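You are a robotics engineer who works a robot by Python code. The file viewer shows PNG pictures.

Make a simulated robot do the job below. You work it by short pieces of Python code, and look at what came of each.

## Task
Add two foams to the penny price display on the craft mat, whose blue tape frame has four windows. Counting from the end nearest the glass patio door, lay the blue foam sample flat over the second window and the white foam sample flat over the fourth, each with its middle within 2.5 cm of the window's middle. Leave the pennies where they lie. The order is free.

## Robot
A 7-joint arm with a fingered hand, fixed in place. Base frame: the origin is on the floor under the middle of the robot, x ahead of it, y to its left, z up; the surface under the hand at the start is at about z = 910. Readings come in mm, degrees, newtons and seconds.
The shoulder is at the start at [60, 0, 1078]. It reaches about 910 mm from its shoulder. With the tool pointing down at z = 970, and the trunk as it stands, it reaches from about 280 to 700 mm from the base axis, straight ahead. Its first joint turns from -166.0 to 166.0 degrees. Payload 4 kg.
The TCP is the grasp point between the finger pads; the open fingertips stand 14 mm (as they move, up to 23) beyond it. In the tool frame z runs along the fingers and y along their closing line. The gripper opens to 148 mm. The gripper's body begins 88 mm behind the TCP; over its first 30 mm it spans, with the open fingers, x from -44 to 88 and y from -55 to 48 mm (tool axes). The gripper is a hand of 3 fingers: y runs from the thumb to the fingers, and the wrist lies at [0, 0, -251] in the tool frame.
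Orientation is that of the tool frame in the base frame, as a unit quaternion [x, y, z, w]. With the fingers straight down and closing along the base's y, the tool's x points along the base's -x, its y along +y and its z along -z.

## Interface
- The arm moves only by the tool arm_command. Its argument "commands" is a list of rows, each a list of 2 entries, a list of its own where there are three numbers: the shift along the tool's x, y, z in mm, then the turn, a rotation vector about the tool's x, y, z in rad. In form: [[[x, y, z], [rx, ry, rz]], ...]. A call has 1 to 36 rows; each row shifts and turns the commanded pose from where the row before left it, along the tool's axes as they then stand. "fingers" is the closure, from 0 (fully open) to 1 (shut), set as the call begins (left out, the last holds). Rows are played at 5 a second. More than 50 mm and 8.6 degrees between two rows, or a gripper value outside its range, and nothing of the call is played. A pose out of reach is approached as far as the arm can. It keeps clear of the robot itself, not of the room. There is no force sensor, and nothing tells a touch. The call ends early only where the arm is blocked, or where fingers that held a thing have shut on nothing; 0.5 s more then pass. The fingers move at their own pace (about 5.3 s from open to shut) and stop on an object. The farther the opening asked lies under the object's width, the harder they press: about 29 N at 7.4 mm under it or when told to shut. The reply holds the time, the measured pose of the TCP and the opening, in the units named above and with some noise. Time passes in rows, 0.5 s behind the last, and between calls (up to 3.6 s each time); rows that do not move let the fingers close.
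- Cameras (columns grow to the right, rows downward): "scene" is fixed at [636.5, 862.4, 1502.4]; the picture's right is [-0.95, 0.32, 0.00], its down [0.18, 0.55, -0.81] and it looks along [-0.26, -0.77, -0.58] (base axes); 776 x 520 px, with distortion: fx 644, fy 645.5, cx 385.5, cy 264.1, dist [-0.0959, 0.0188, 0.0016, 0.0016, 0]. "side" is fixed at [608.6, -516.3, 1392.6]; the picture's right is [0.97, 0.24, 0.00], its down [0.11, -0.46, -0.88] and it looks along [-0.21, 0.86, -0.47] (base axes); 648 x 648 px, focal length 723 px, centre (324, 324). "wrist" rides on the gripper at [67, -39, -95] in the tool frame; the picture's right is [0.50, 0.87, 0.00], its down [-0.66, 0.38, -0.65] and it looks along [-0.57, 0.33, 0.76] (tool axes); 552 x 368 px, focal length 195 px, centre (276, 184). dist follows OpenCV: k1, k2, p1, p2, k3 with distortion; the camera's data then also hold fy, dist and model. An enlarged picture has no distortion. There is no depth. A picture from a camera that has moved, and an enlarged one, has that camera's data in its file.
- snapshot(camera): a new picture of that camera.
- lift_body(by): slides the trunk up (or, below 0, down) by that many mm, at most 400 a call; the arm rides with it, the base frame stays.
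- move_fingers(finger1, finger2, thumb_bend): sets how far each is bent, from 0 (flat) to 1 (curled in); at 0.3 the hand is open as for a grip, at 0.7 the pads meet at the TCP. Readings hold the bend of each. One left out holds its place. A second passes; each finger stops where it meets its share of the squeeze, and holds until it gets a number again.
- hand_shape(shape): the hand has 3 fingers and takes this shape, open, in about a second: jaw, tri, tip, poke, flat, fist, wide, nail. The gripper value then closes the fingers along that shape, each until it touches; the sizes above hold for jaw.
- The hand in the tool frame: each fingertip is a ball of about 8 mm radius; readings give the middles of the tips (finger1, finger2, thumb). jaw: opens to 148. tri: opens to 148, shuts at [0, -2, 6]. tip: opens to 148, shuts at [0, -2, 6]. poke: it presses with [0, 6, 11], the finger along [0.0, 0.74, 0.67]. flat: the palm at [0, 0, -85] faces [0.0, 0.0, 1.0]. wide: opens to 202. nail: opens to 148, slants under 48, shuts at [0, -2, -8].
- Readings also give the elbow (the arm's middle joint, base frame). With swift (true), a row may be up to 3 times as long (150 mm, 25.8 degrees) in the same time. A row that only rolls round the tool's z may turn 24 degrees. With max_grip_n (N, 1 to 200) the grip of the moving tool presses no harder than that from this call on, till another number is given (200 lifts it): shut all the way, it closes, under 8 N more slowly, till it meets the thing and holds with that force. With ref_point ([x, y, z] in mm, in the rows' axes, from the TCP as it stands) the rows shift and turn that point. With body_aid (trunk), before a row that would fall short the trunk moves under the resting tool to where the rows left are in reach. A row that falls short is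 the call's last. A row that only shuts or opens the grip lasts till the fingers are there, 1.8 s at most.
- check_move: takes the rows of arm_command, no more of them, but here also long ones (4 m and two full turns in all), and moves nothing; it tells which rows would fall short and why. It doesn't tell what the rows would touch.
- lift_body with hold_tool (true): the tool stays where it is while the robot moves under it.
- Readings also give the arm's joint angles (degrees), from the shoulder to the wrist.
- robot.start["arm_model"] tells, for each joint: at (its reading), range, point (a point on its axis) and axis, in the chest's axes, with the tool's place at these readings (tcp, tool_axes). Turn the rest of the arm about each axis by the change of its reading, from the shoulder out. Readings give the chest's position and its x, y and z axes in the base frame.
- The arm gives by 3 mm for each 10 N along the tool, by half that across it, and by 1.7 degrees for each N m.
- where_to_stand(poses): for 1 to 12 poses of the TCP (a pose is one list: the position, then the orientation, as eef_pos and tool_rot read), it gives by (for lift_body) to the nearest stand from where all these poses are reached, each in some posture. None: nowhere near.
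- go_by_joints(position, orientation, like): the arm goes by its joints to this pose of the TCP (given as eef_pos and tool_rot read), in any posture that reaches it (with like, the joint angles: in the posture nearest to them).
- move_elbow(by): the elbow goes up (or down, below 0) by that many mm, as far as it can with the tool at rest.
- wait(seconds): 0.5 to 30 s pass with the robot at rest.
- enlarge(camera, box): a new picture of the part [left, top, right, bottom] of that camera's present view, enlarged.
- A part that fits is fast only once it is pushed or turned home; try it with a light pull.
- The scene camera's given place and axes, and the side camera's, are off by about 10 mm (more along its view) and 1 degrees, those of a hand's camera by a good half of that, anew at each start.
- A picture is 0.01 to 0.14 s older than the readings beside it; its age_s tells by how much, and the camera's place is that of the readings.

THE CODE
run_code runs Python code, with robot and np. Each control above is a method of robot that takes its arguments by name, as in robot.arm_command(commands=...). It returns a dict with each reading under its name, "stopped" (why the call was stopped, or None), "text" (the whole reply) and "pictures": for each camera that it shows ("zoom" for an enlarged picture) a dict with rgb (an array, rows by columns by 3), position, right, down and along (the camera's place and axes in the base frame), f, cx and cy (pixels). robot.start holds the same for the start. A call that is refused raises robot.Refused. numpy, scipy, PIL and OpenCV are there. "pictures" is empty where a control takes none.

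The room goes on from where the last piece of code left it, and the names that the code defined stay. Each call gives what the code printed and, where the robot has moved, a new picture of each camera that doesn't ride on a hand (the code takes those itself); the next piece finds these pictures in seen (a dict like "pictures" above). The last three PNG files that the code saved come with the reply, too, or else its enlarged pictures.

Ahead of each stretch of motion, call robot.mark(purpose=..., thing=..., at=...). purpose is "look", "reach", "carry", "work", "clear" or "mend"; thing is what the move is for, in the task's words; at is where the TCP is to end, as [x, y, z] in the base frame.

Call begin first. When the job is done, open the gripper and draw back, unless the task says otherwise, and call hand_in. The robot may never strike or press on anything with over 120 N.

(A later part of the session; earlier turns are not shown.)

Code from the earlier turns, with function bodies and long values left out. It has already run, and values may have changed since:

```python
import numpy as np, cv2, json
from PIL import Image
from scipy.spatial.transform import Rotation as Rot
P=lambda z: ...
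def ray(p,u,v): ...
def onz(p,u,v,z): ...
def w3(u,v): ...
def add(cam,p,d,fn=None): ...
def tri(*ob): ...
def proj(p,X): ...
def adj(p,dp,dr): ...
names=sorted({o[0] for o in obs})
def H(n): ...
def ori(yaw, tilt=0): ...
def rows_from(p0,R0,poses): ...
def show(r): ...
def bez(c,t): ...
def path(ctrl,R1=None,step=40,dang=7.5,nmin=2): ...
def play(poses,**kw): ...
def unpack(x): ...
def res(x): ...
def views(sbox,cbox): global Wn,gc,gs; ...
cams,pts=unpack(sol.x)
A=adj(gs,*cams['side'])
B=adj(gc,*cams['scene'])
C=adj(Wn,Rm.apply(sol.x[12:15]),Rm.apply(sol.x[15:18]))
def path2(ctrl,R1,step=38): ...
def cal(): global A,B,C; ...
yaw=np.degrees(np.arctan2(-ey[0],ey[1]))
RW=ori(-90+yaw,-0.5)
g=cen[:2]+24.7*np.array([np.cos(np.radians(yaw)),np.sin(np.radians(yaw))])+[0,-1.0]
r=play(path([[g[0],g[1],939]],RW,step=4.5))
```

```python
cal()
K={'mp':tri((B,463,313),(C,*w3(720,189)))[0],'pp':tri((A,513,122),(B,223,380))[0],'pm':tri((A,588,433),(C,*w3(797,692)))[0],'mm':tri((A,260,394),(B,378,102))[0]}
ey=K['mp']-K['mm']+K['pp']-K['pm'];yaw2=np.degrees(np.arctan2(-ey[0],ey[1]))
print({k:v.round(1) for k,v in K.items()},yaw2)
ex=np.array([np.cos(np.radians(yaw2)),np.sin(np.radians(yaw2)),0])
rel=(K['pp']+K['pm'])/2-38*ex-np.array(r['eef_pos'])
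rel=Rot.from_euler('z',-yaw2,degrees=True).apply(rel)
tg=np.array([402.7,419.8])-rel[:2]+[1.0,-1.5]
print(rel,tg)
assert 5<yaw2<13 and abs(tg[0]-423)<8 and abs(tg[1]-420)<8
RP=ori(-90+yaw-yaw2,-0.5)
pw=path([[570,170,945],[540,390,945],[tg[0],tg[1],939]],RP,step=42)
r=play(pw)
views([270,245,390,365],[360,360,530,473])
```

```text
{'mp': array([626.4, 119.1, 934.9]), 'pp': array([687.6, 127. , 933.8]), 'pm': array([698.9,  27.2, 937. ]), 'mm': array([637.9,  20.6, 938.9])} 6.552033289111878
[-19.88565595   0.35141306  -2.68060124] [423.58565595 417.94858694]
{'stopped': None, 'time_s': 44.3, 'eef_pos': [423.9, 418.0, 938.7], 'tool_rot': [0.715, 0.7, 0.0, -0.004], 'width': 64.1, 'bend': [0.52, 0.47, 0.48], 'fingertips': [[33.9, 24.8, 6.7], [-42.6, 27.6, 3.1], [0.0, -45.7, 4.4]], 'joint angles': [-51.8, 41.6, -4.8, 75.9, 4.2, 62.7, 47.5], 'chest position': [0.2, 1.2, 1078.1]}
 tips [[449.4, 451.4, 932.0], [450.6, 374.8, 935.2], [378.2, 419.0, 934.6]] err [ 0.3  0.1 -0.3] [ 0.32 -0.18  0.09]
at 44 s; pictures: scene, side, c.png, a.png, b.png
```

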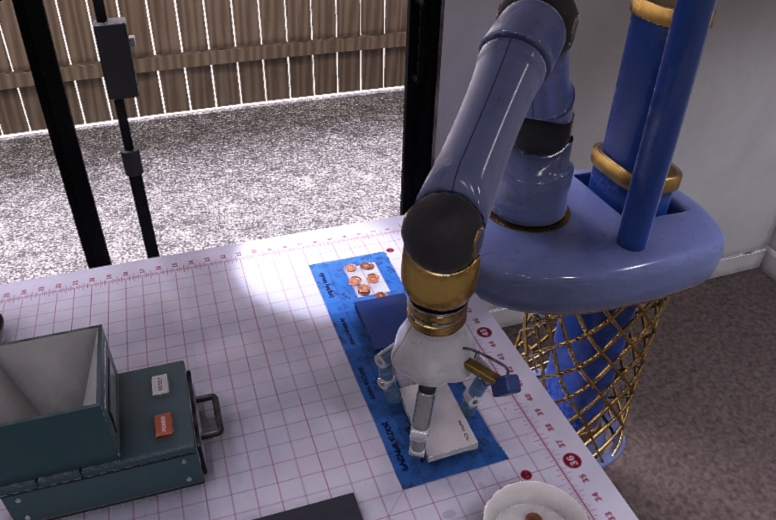

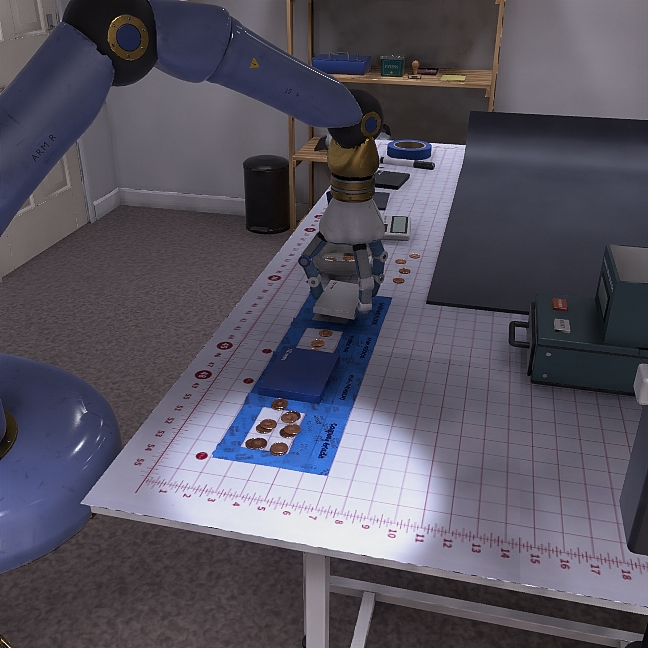

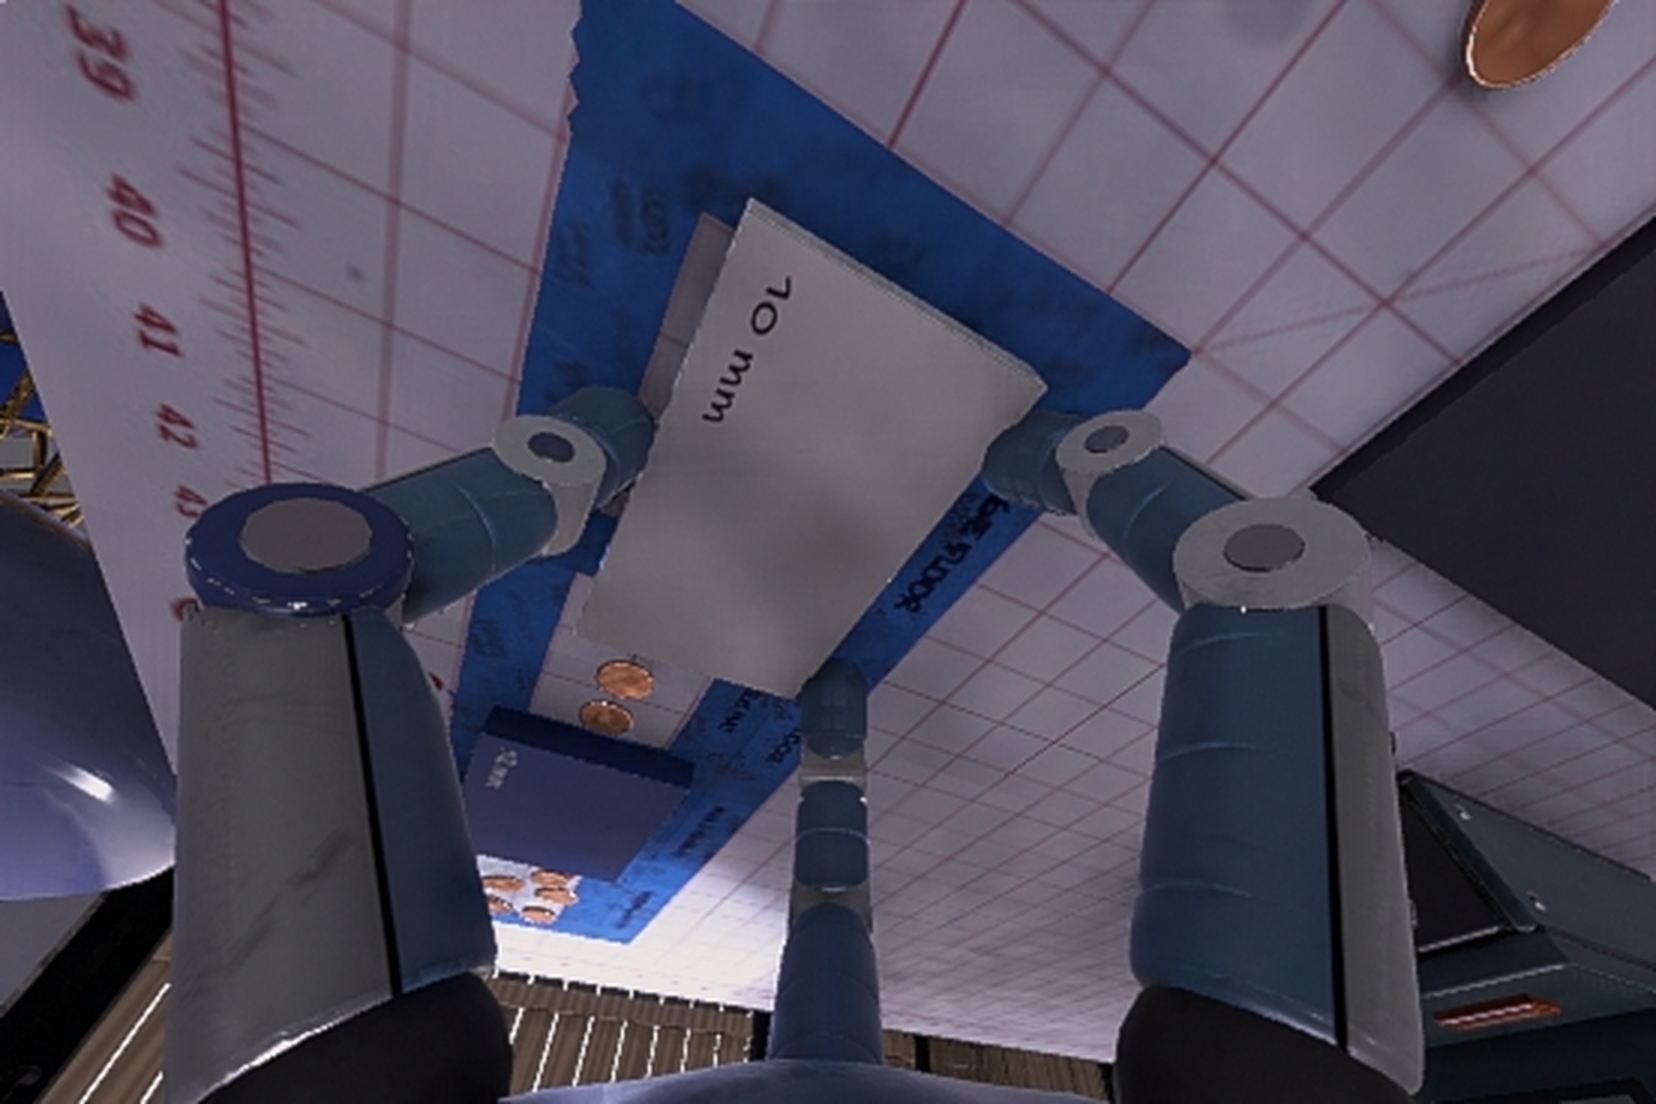

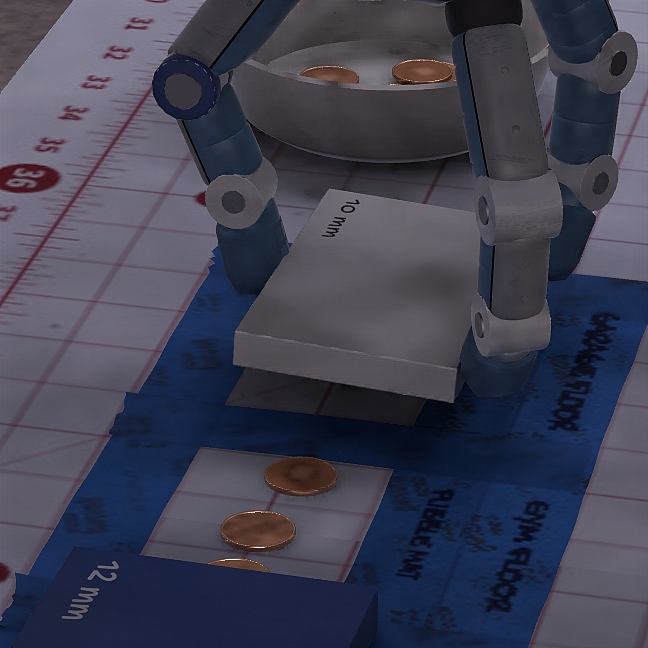

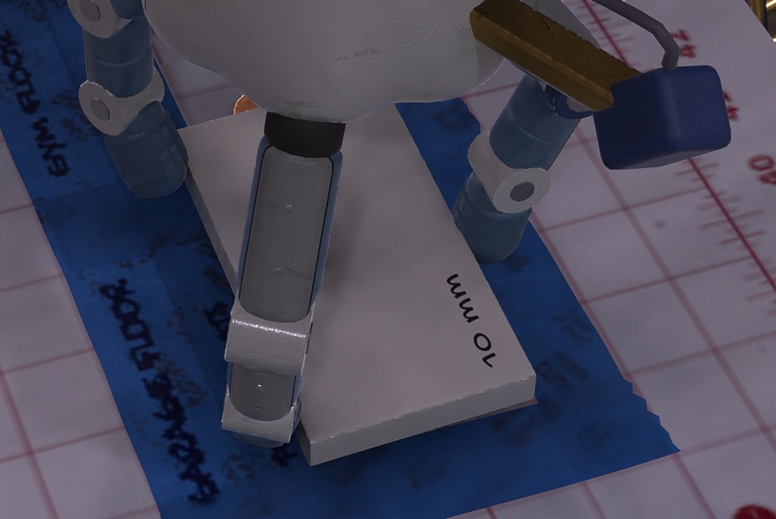

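```python
r=play(path([[422,419,934],[421.5,419.3,927.0]],RP,step=7))
robot.mark(purpose='clear',thing='white foam sample',at=[420,400,1080])
r=robot.move_fingers(finger1=0.47,finger2=0.46,thumb_bend=0.32);show(r)
for i in range(5):
    if r['fingertips'][2][1]<-75:break
    r=robot.wait(seconds=0.5);show(r)
views([270,245,390,365],[360,360,530,473])
```

```text
{'stopped': None, 'time_s': 45.1, 'eef_pos': [421.8, 420.3, 925.5], 'tool_rot': [0.715, 0.7, -0.001, -0.004], 'width': 64.1, 'bend': [0.52, 0.47, 0.48], 'fingertips': [[33.9, 24.8, 6.7], [-42.6, 27.6, 3.1], [0.0, -45.7, 4.4]], 'joint angles': [-52.0, 42.4, -4.7, 76.7, 4.2, 61.1, 47.6], 'chest position': [0.2, 1.1, 1078.1]}
 tips [[447.3, 453.7, 918.8], [448.5, 377.1, 922.0], [376.1, 421.3, 921.4]] err [ 0.3  1.  -1.5] [ 0.24 -0.1   0.09]
{'stopped': None, 'time_s': 46.4, 'eef_pos': [420.9, 419.6, 927.6], 'tool_rot': [0.714, 0.7, -0.002, -0.004], 'width': 80.4, 'bend': [0.47, 0.46, 0.46], 'fingertips': [[43.1, 25.4, 6.1], [-44.7, 26.1, 5.8], [-0.7, -58.9, 7.8]], 'joint angles': [-52.0, 42.4, -4.7, 76.6, 4.2, 61.3, 47.6], 'chest position': [0.1, 1.0, 1078.1]}
 tips [[447.1, 462.2, 921.4], [446.1, 374.4, 921.5], [361.9, 420.1, 920.3]] err [-0.6  0.3  0.6] [ 0.16 -0.02  0.17]
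{'stopped': None, 'time_s': 46.9, 'eef_pos': [422.1, 418.3, 927.3], 'tool_rot': [0.714, 0.7, -0.002, -0.005], 'width': 87.1, 'bend': [0.47, 0.46, 0.44], 'fingertips': [[43.1, 25.4, 6.1], [-45.6, 26.7, 4.8], [-0.1, -68.2, 6.7]], 'joint angles': [-52.0, 42.4, -4.7, 76.7, 4.2, 61.1, 47.6], 'chest position': [0.2, 1.1, 1078.1]}
 tips [[448.3, 460.9, 921.1], [447.8, 372.2, 922.0], [353.8, 419.6, 921.3]] err [ 0.6 -1.   0.3] [0.24 0.06 0.17]
{'stopped': None, 'time_s': 47.4, 'eef_pos': [422.2, 418.3, 927.5], 'tool_rot': [0.714, 0.7, -0.001, -0.005], 'width': 91.6, 'bend': [0.47, 0.46, 0.44], 'fingertips': [[43.9, 25.0, 5.5], [-45.6, 26.7, 4.8], [0.3, -72.2, 8.3]], 'joint angles': [-51.9, 42.4, -4.7, 76.7, 4.2, 61.1, 47.6], 'chest position': [0.2, 1.1, 1078.1]}
 tips [[448.0, 461.7, 922.0], [447.9, 372.2, 922.2], [350.0, 420.1, 919.8]] err [ 0.7 -1.   0.5] [ 0.32 -0.02  0.17]
{'stopped': None, 'time_s': 48.0, 'eef_pos': [422.2, 418.3, 927.5], 'tool_rot': [0.714, 0.7, -0.001, -0.005], 'width': 97.0, 'bend': [0.47, 0.46, 0.34], 'fingertips': [[43.9, 25.0, 5.5], [-45.1, 26.8, 6.0], [0.4, -77.6, 6.0]], 'joint angles': [-52.0, 42.4, -4.7, 76.7, 4.2, 61.1, 47.6], 'chest position': [0.2, 1.1, 1078.1]}
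 tips [[448.0, 461.7, 922.0], [448.0, 372.7, 921.0], [344.6, 420.3, 922.2]] err [ 0.7 -1.   0.5] [ 0.32 -0.02  0.17]
at 48 s; pictures: scene, side, c.png, a.png, b.png
```

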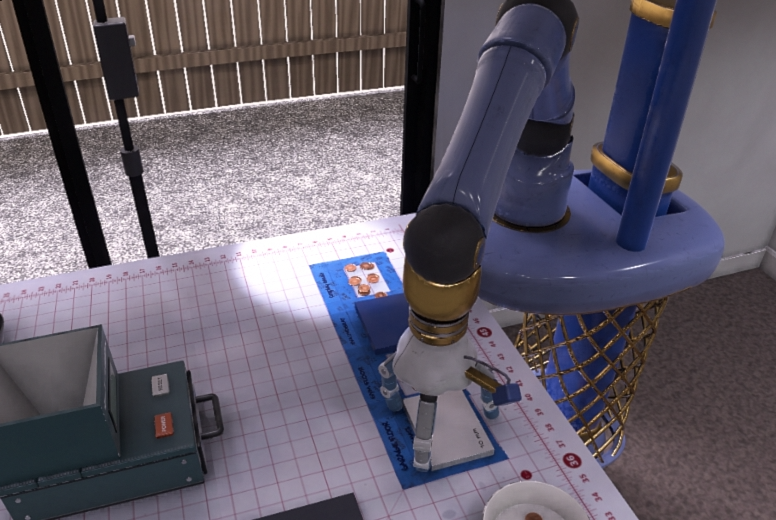

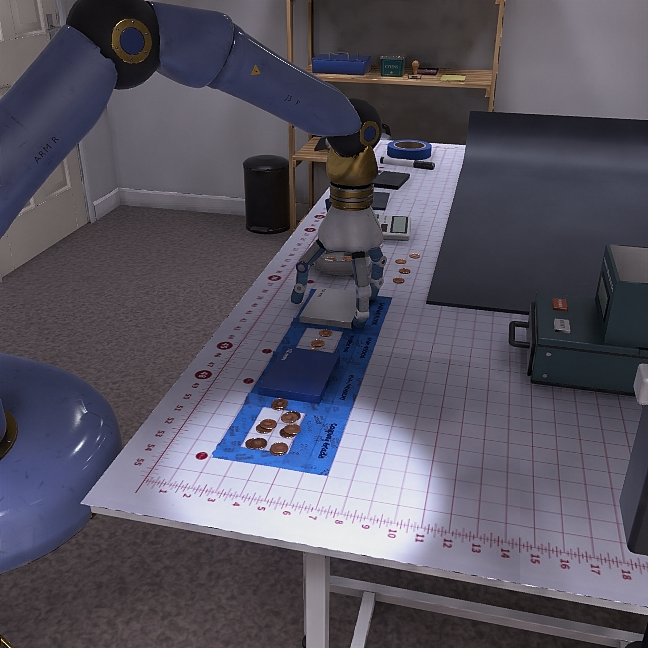

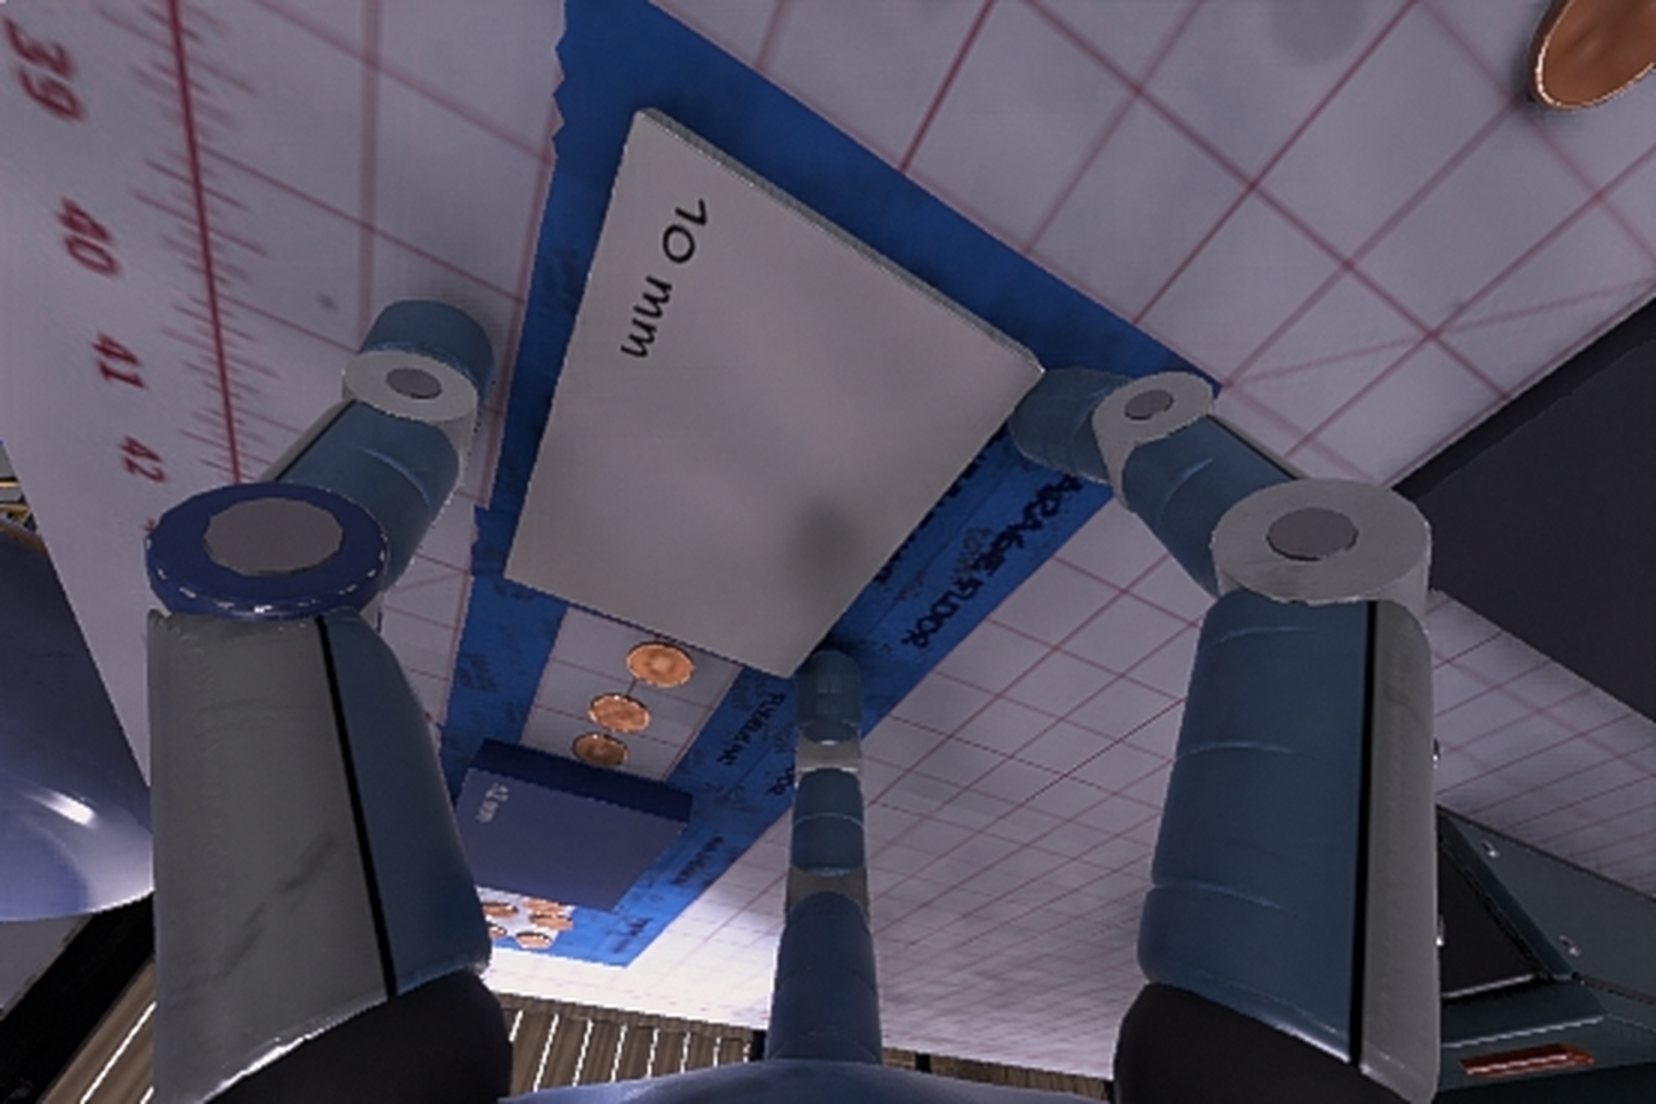

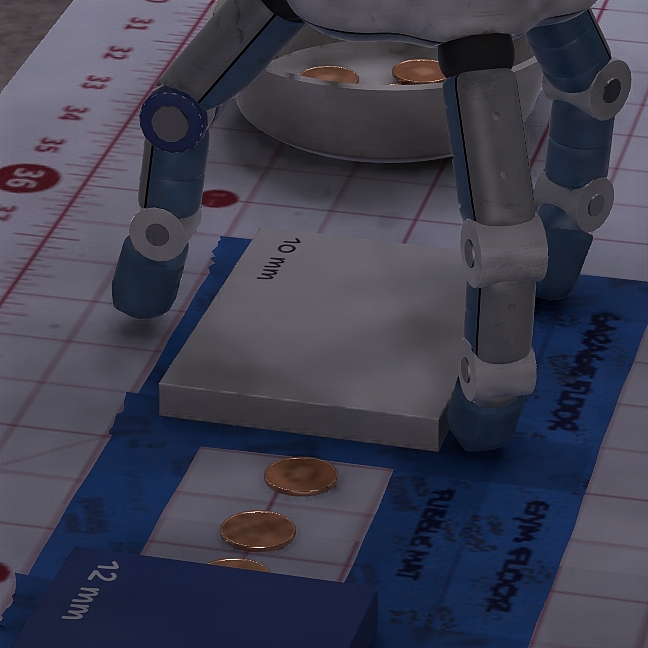

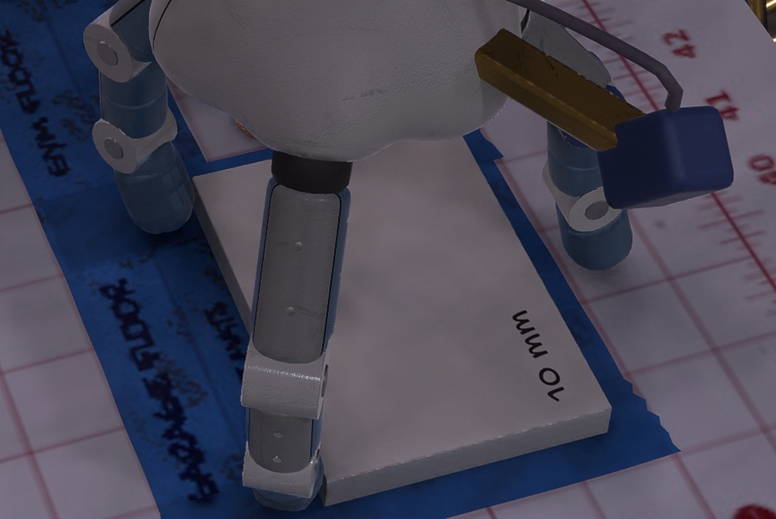

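```python
robot.mark(purpose='clear',thing='white foam sample',at=[410,370,1110])
r=play([([425.5,419.3,931],RP),([426,419.3,944],RP),([426,419.3,968],RP)])
r=play(path([[426,419,1050],[410,370,1110]],RP,step=30),fingers=0)
f1=P(robot.enlarge(camera='side',box=[190,270,420,500]));f2=P(robot.enlarge(camera='scene',box=[290,235,530,395]));f3=P(robot.enlarge(camera='scene',box=[340,360,580,520]))
for n,f in zip('abc',(f1,f2,f3)):Image.fromarray(f['rgb']).save(n+'.png')
```

```text
{'stopped': None, 'time_s': 49.0, 'eef_pos': [424.2, 420.1, 968.1], 'tool_rot': [0.714, 0.7, -0.001, -0.005], 'width': 102.0, 'bend': [0.47, 0.46, 0.32], 'fingertips': [[43.9, 25.0, 5.5], [-45.1, 26.8, 6.0], [0.0, -84.0, 4.7]], 'joint angles': [-51.6, 40.0, -4.8, 73.4, 3.9, 66.7, 47.5], 'chest position': [0.1, 1.1, 1078.1]}
 tips [[450.0, 463.5, 962.6], [450.0, 374.5, 961.6], [340.2, 421.8, 964.1]] err [-1.8  0.8  0.1] [ 0.32 -0.02  0.17]
{'stopped': None, 'time_s': 51.0, 'eef_pos': [409.3, 369.8, 1109.0], 'tool_rot': [0.714, 0.7, -0.001, -0.005], 'width': 146.1, 'bend': [0.3, 0.3, 0.31], 'fingertips': [[71.3, 40.7, 5.9], [-71.1, 41.3, 6.4], [-0.1, -81.7, 5.8]], 'joint angles': [-49.7, 26.7, -5.2, 70.4, 2.9, 83.1, 45.9], 'chest position': [0.1, 1.0, 1078.1]}
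 tips [[451.4, 440.3, 1103.2], [449.1, 297.9, 1101.9], [327.6, 371.3, 1103.9]] err [-0.7 -0.2 -1. ] [ 0.32 -0.02  0.17]
at 51 s; pictures: scene, side, a.png, b.png, c.png
```

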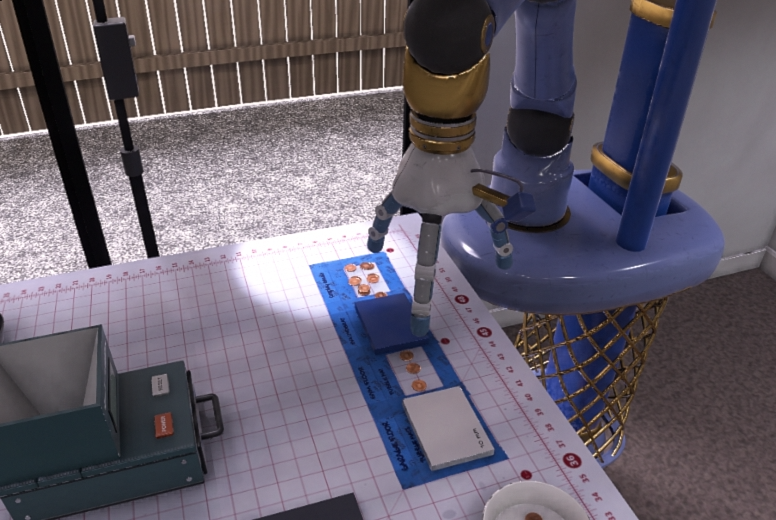

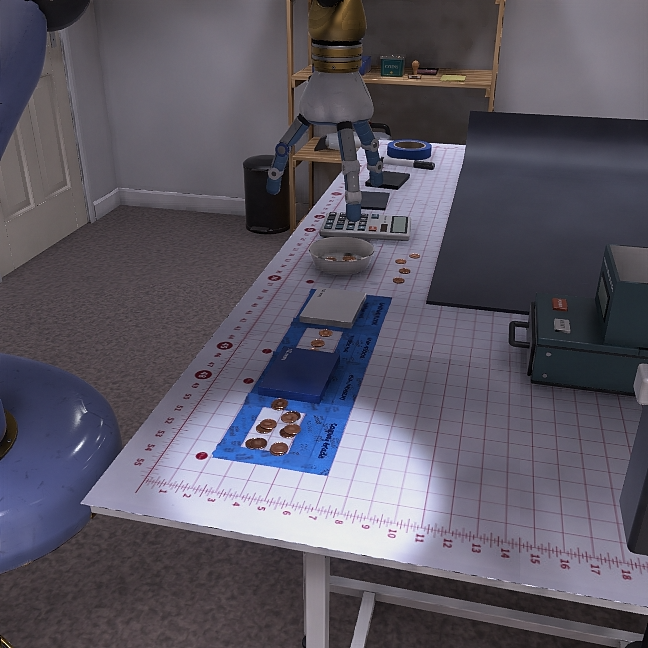

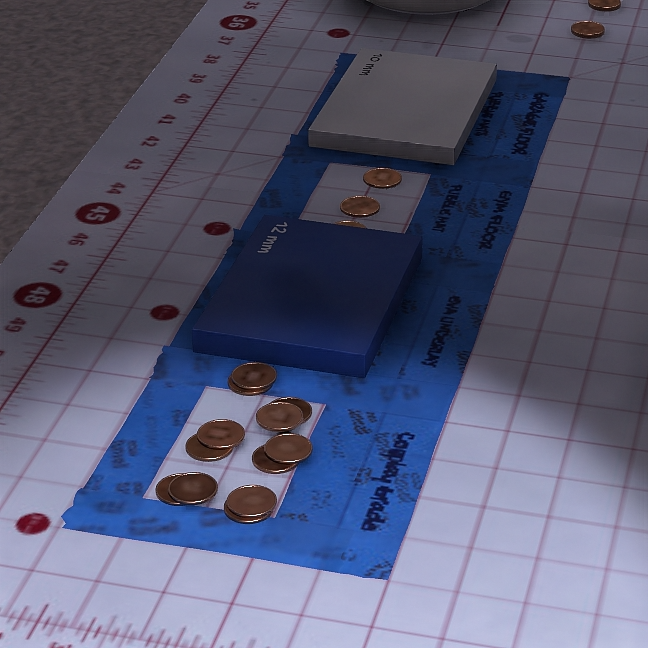

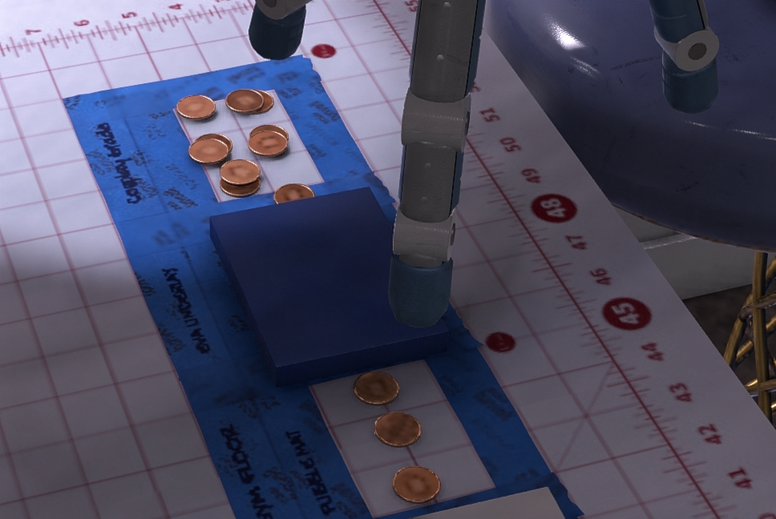

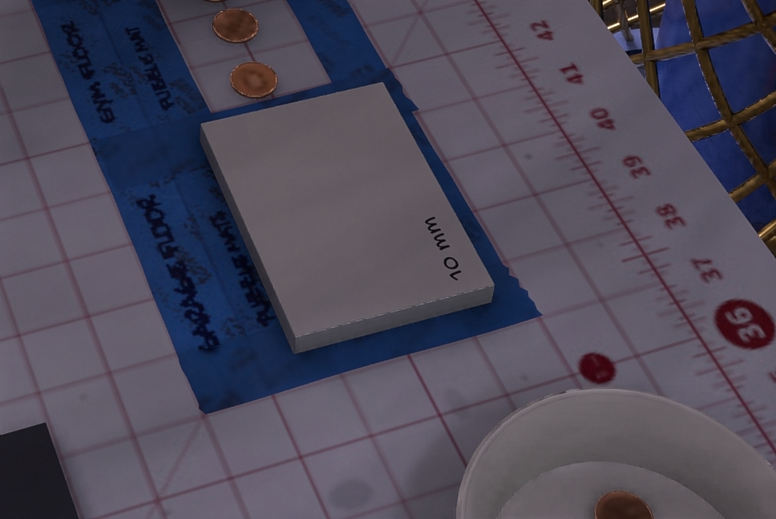

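```python
A=adj(f1,*cams['side']);B2=adj(f2,*cams['scene']);B3=adj(f3,*cams['scene'])
bl=np.array([tri((A,*a),(B2,*b))[0] for a,b in [((193,330),(369,187)),((366,354),(209,216)),((422,233),(274,365))]])
wh=np.array([tri((A,*a),(B3,*b))[0] for a,b in [((308,130),(383,82)),((454,148),(200,124)),((497,65),(294,337)),((360,50),(494,285))]])
w2=np.mean([pts[n] for n in names if n[:2]=='w2'],0);w4=np.mean([pts[n] for n in names if n[:2]=='w4'],0)
print(bl.round(1),'blue off',((bl[0]+bl[2])/2-w2).round(1));print(wh.round(1),'white off',(wh.mean(0)-w4).round(1))
```

```text
[[364.9 176.4 922.7]
 [440.4 175.4 923.5]
 [442.  276.8 924.4]] blue off [ 0.2  9.7 12. ]
[[361.9 370.2 920.7]
 [437.5 368.9 921. ]
 [439.8 470.  920.5]
 [363.8 471.1 919.9]] white off [-2.   0.3  9. ]
at 51 s; pictures: none, as the robot has not moved
```

Request:
hand_in()

```text
Handed in.
```

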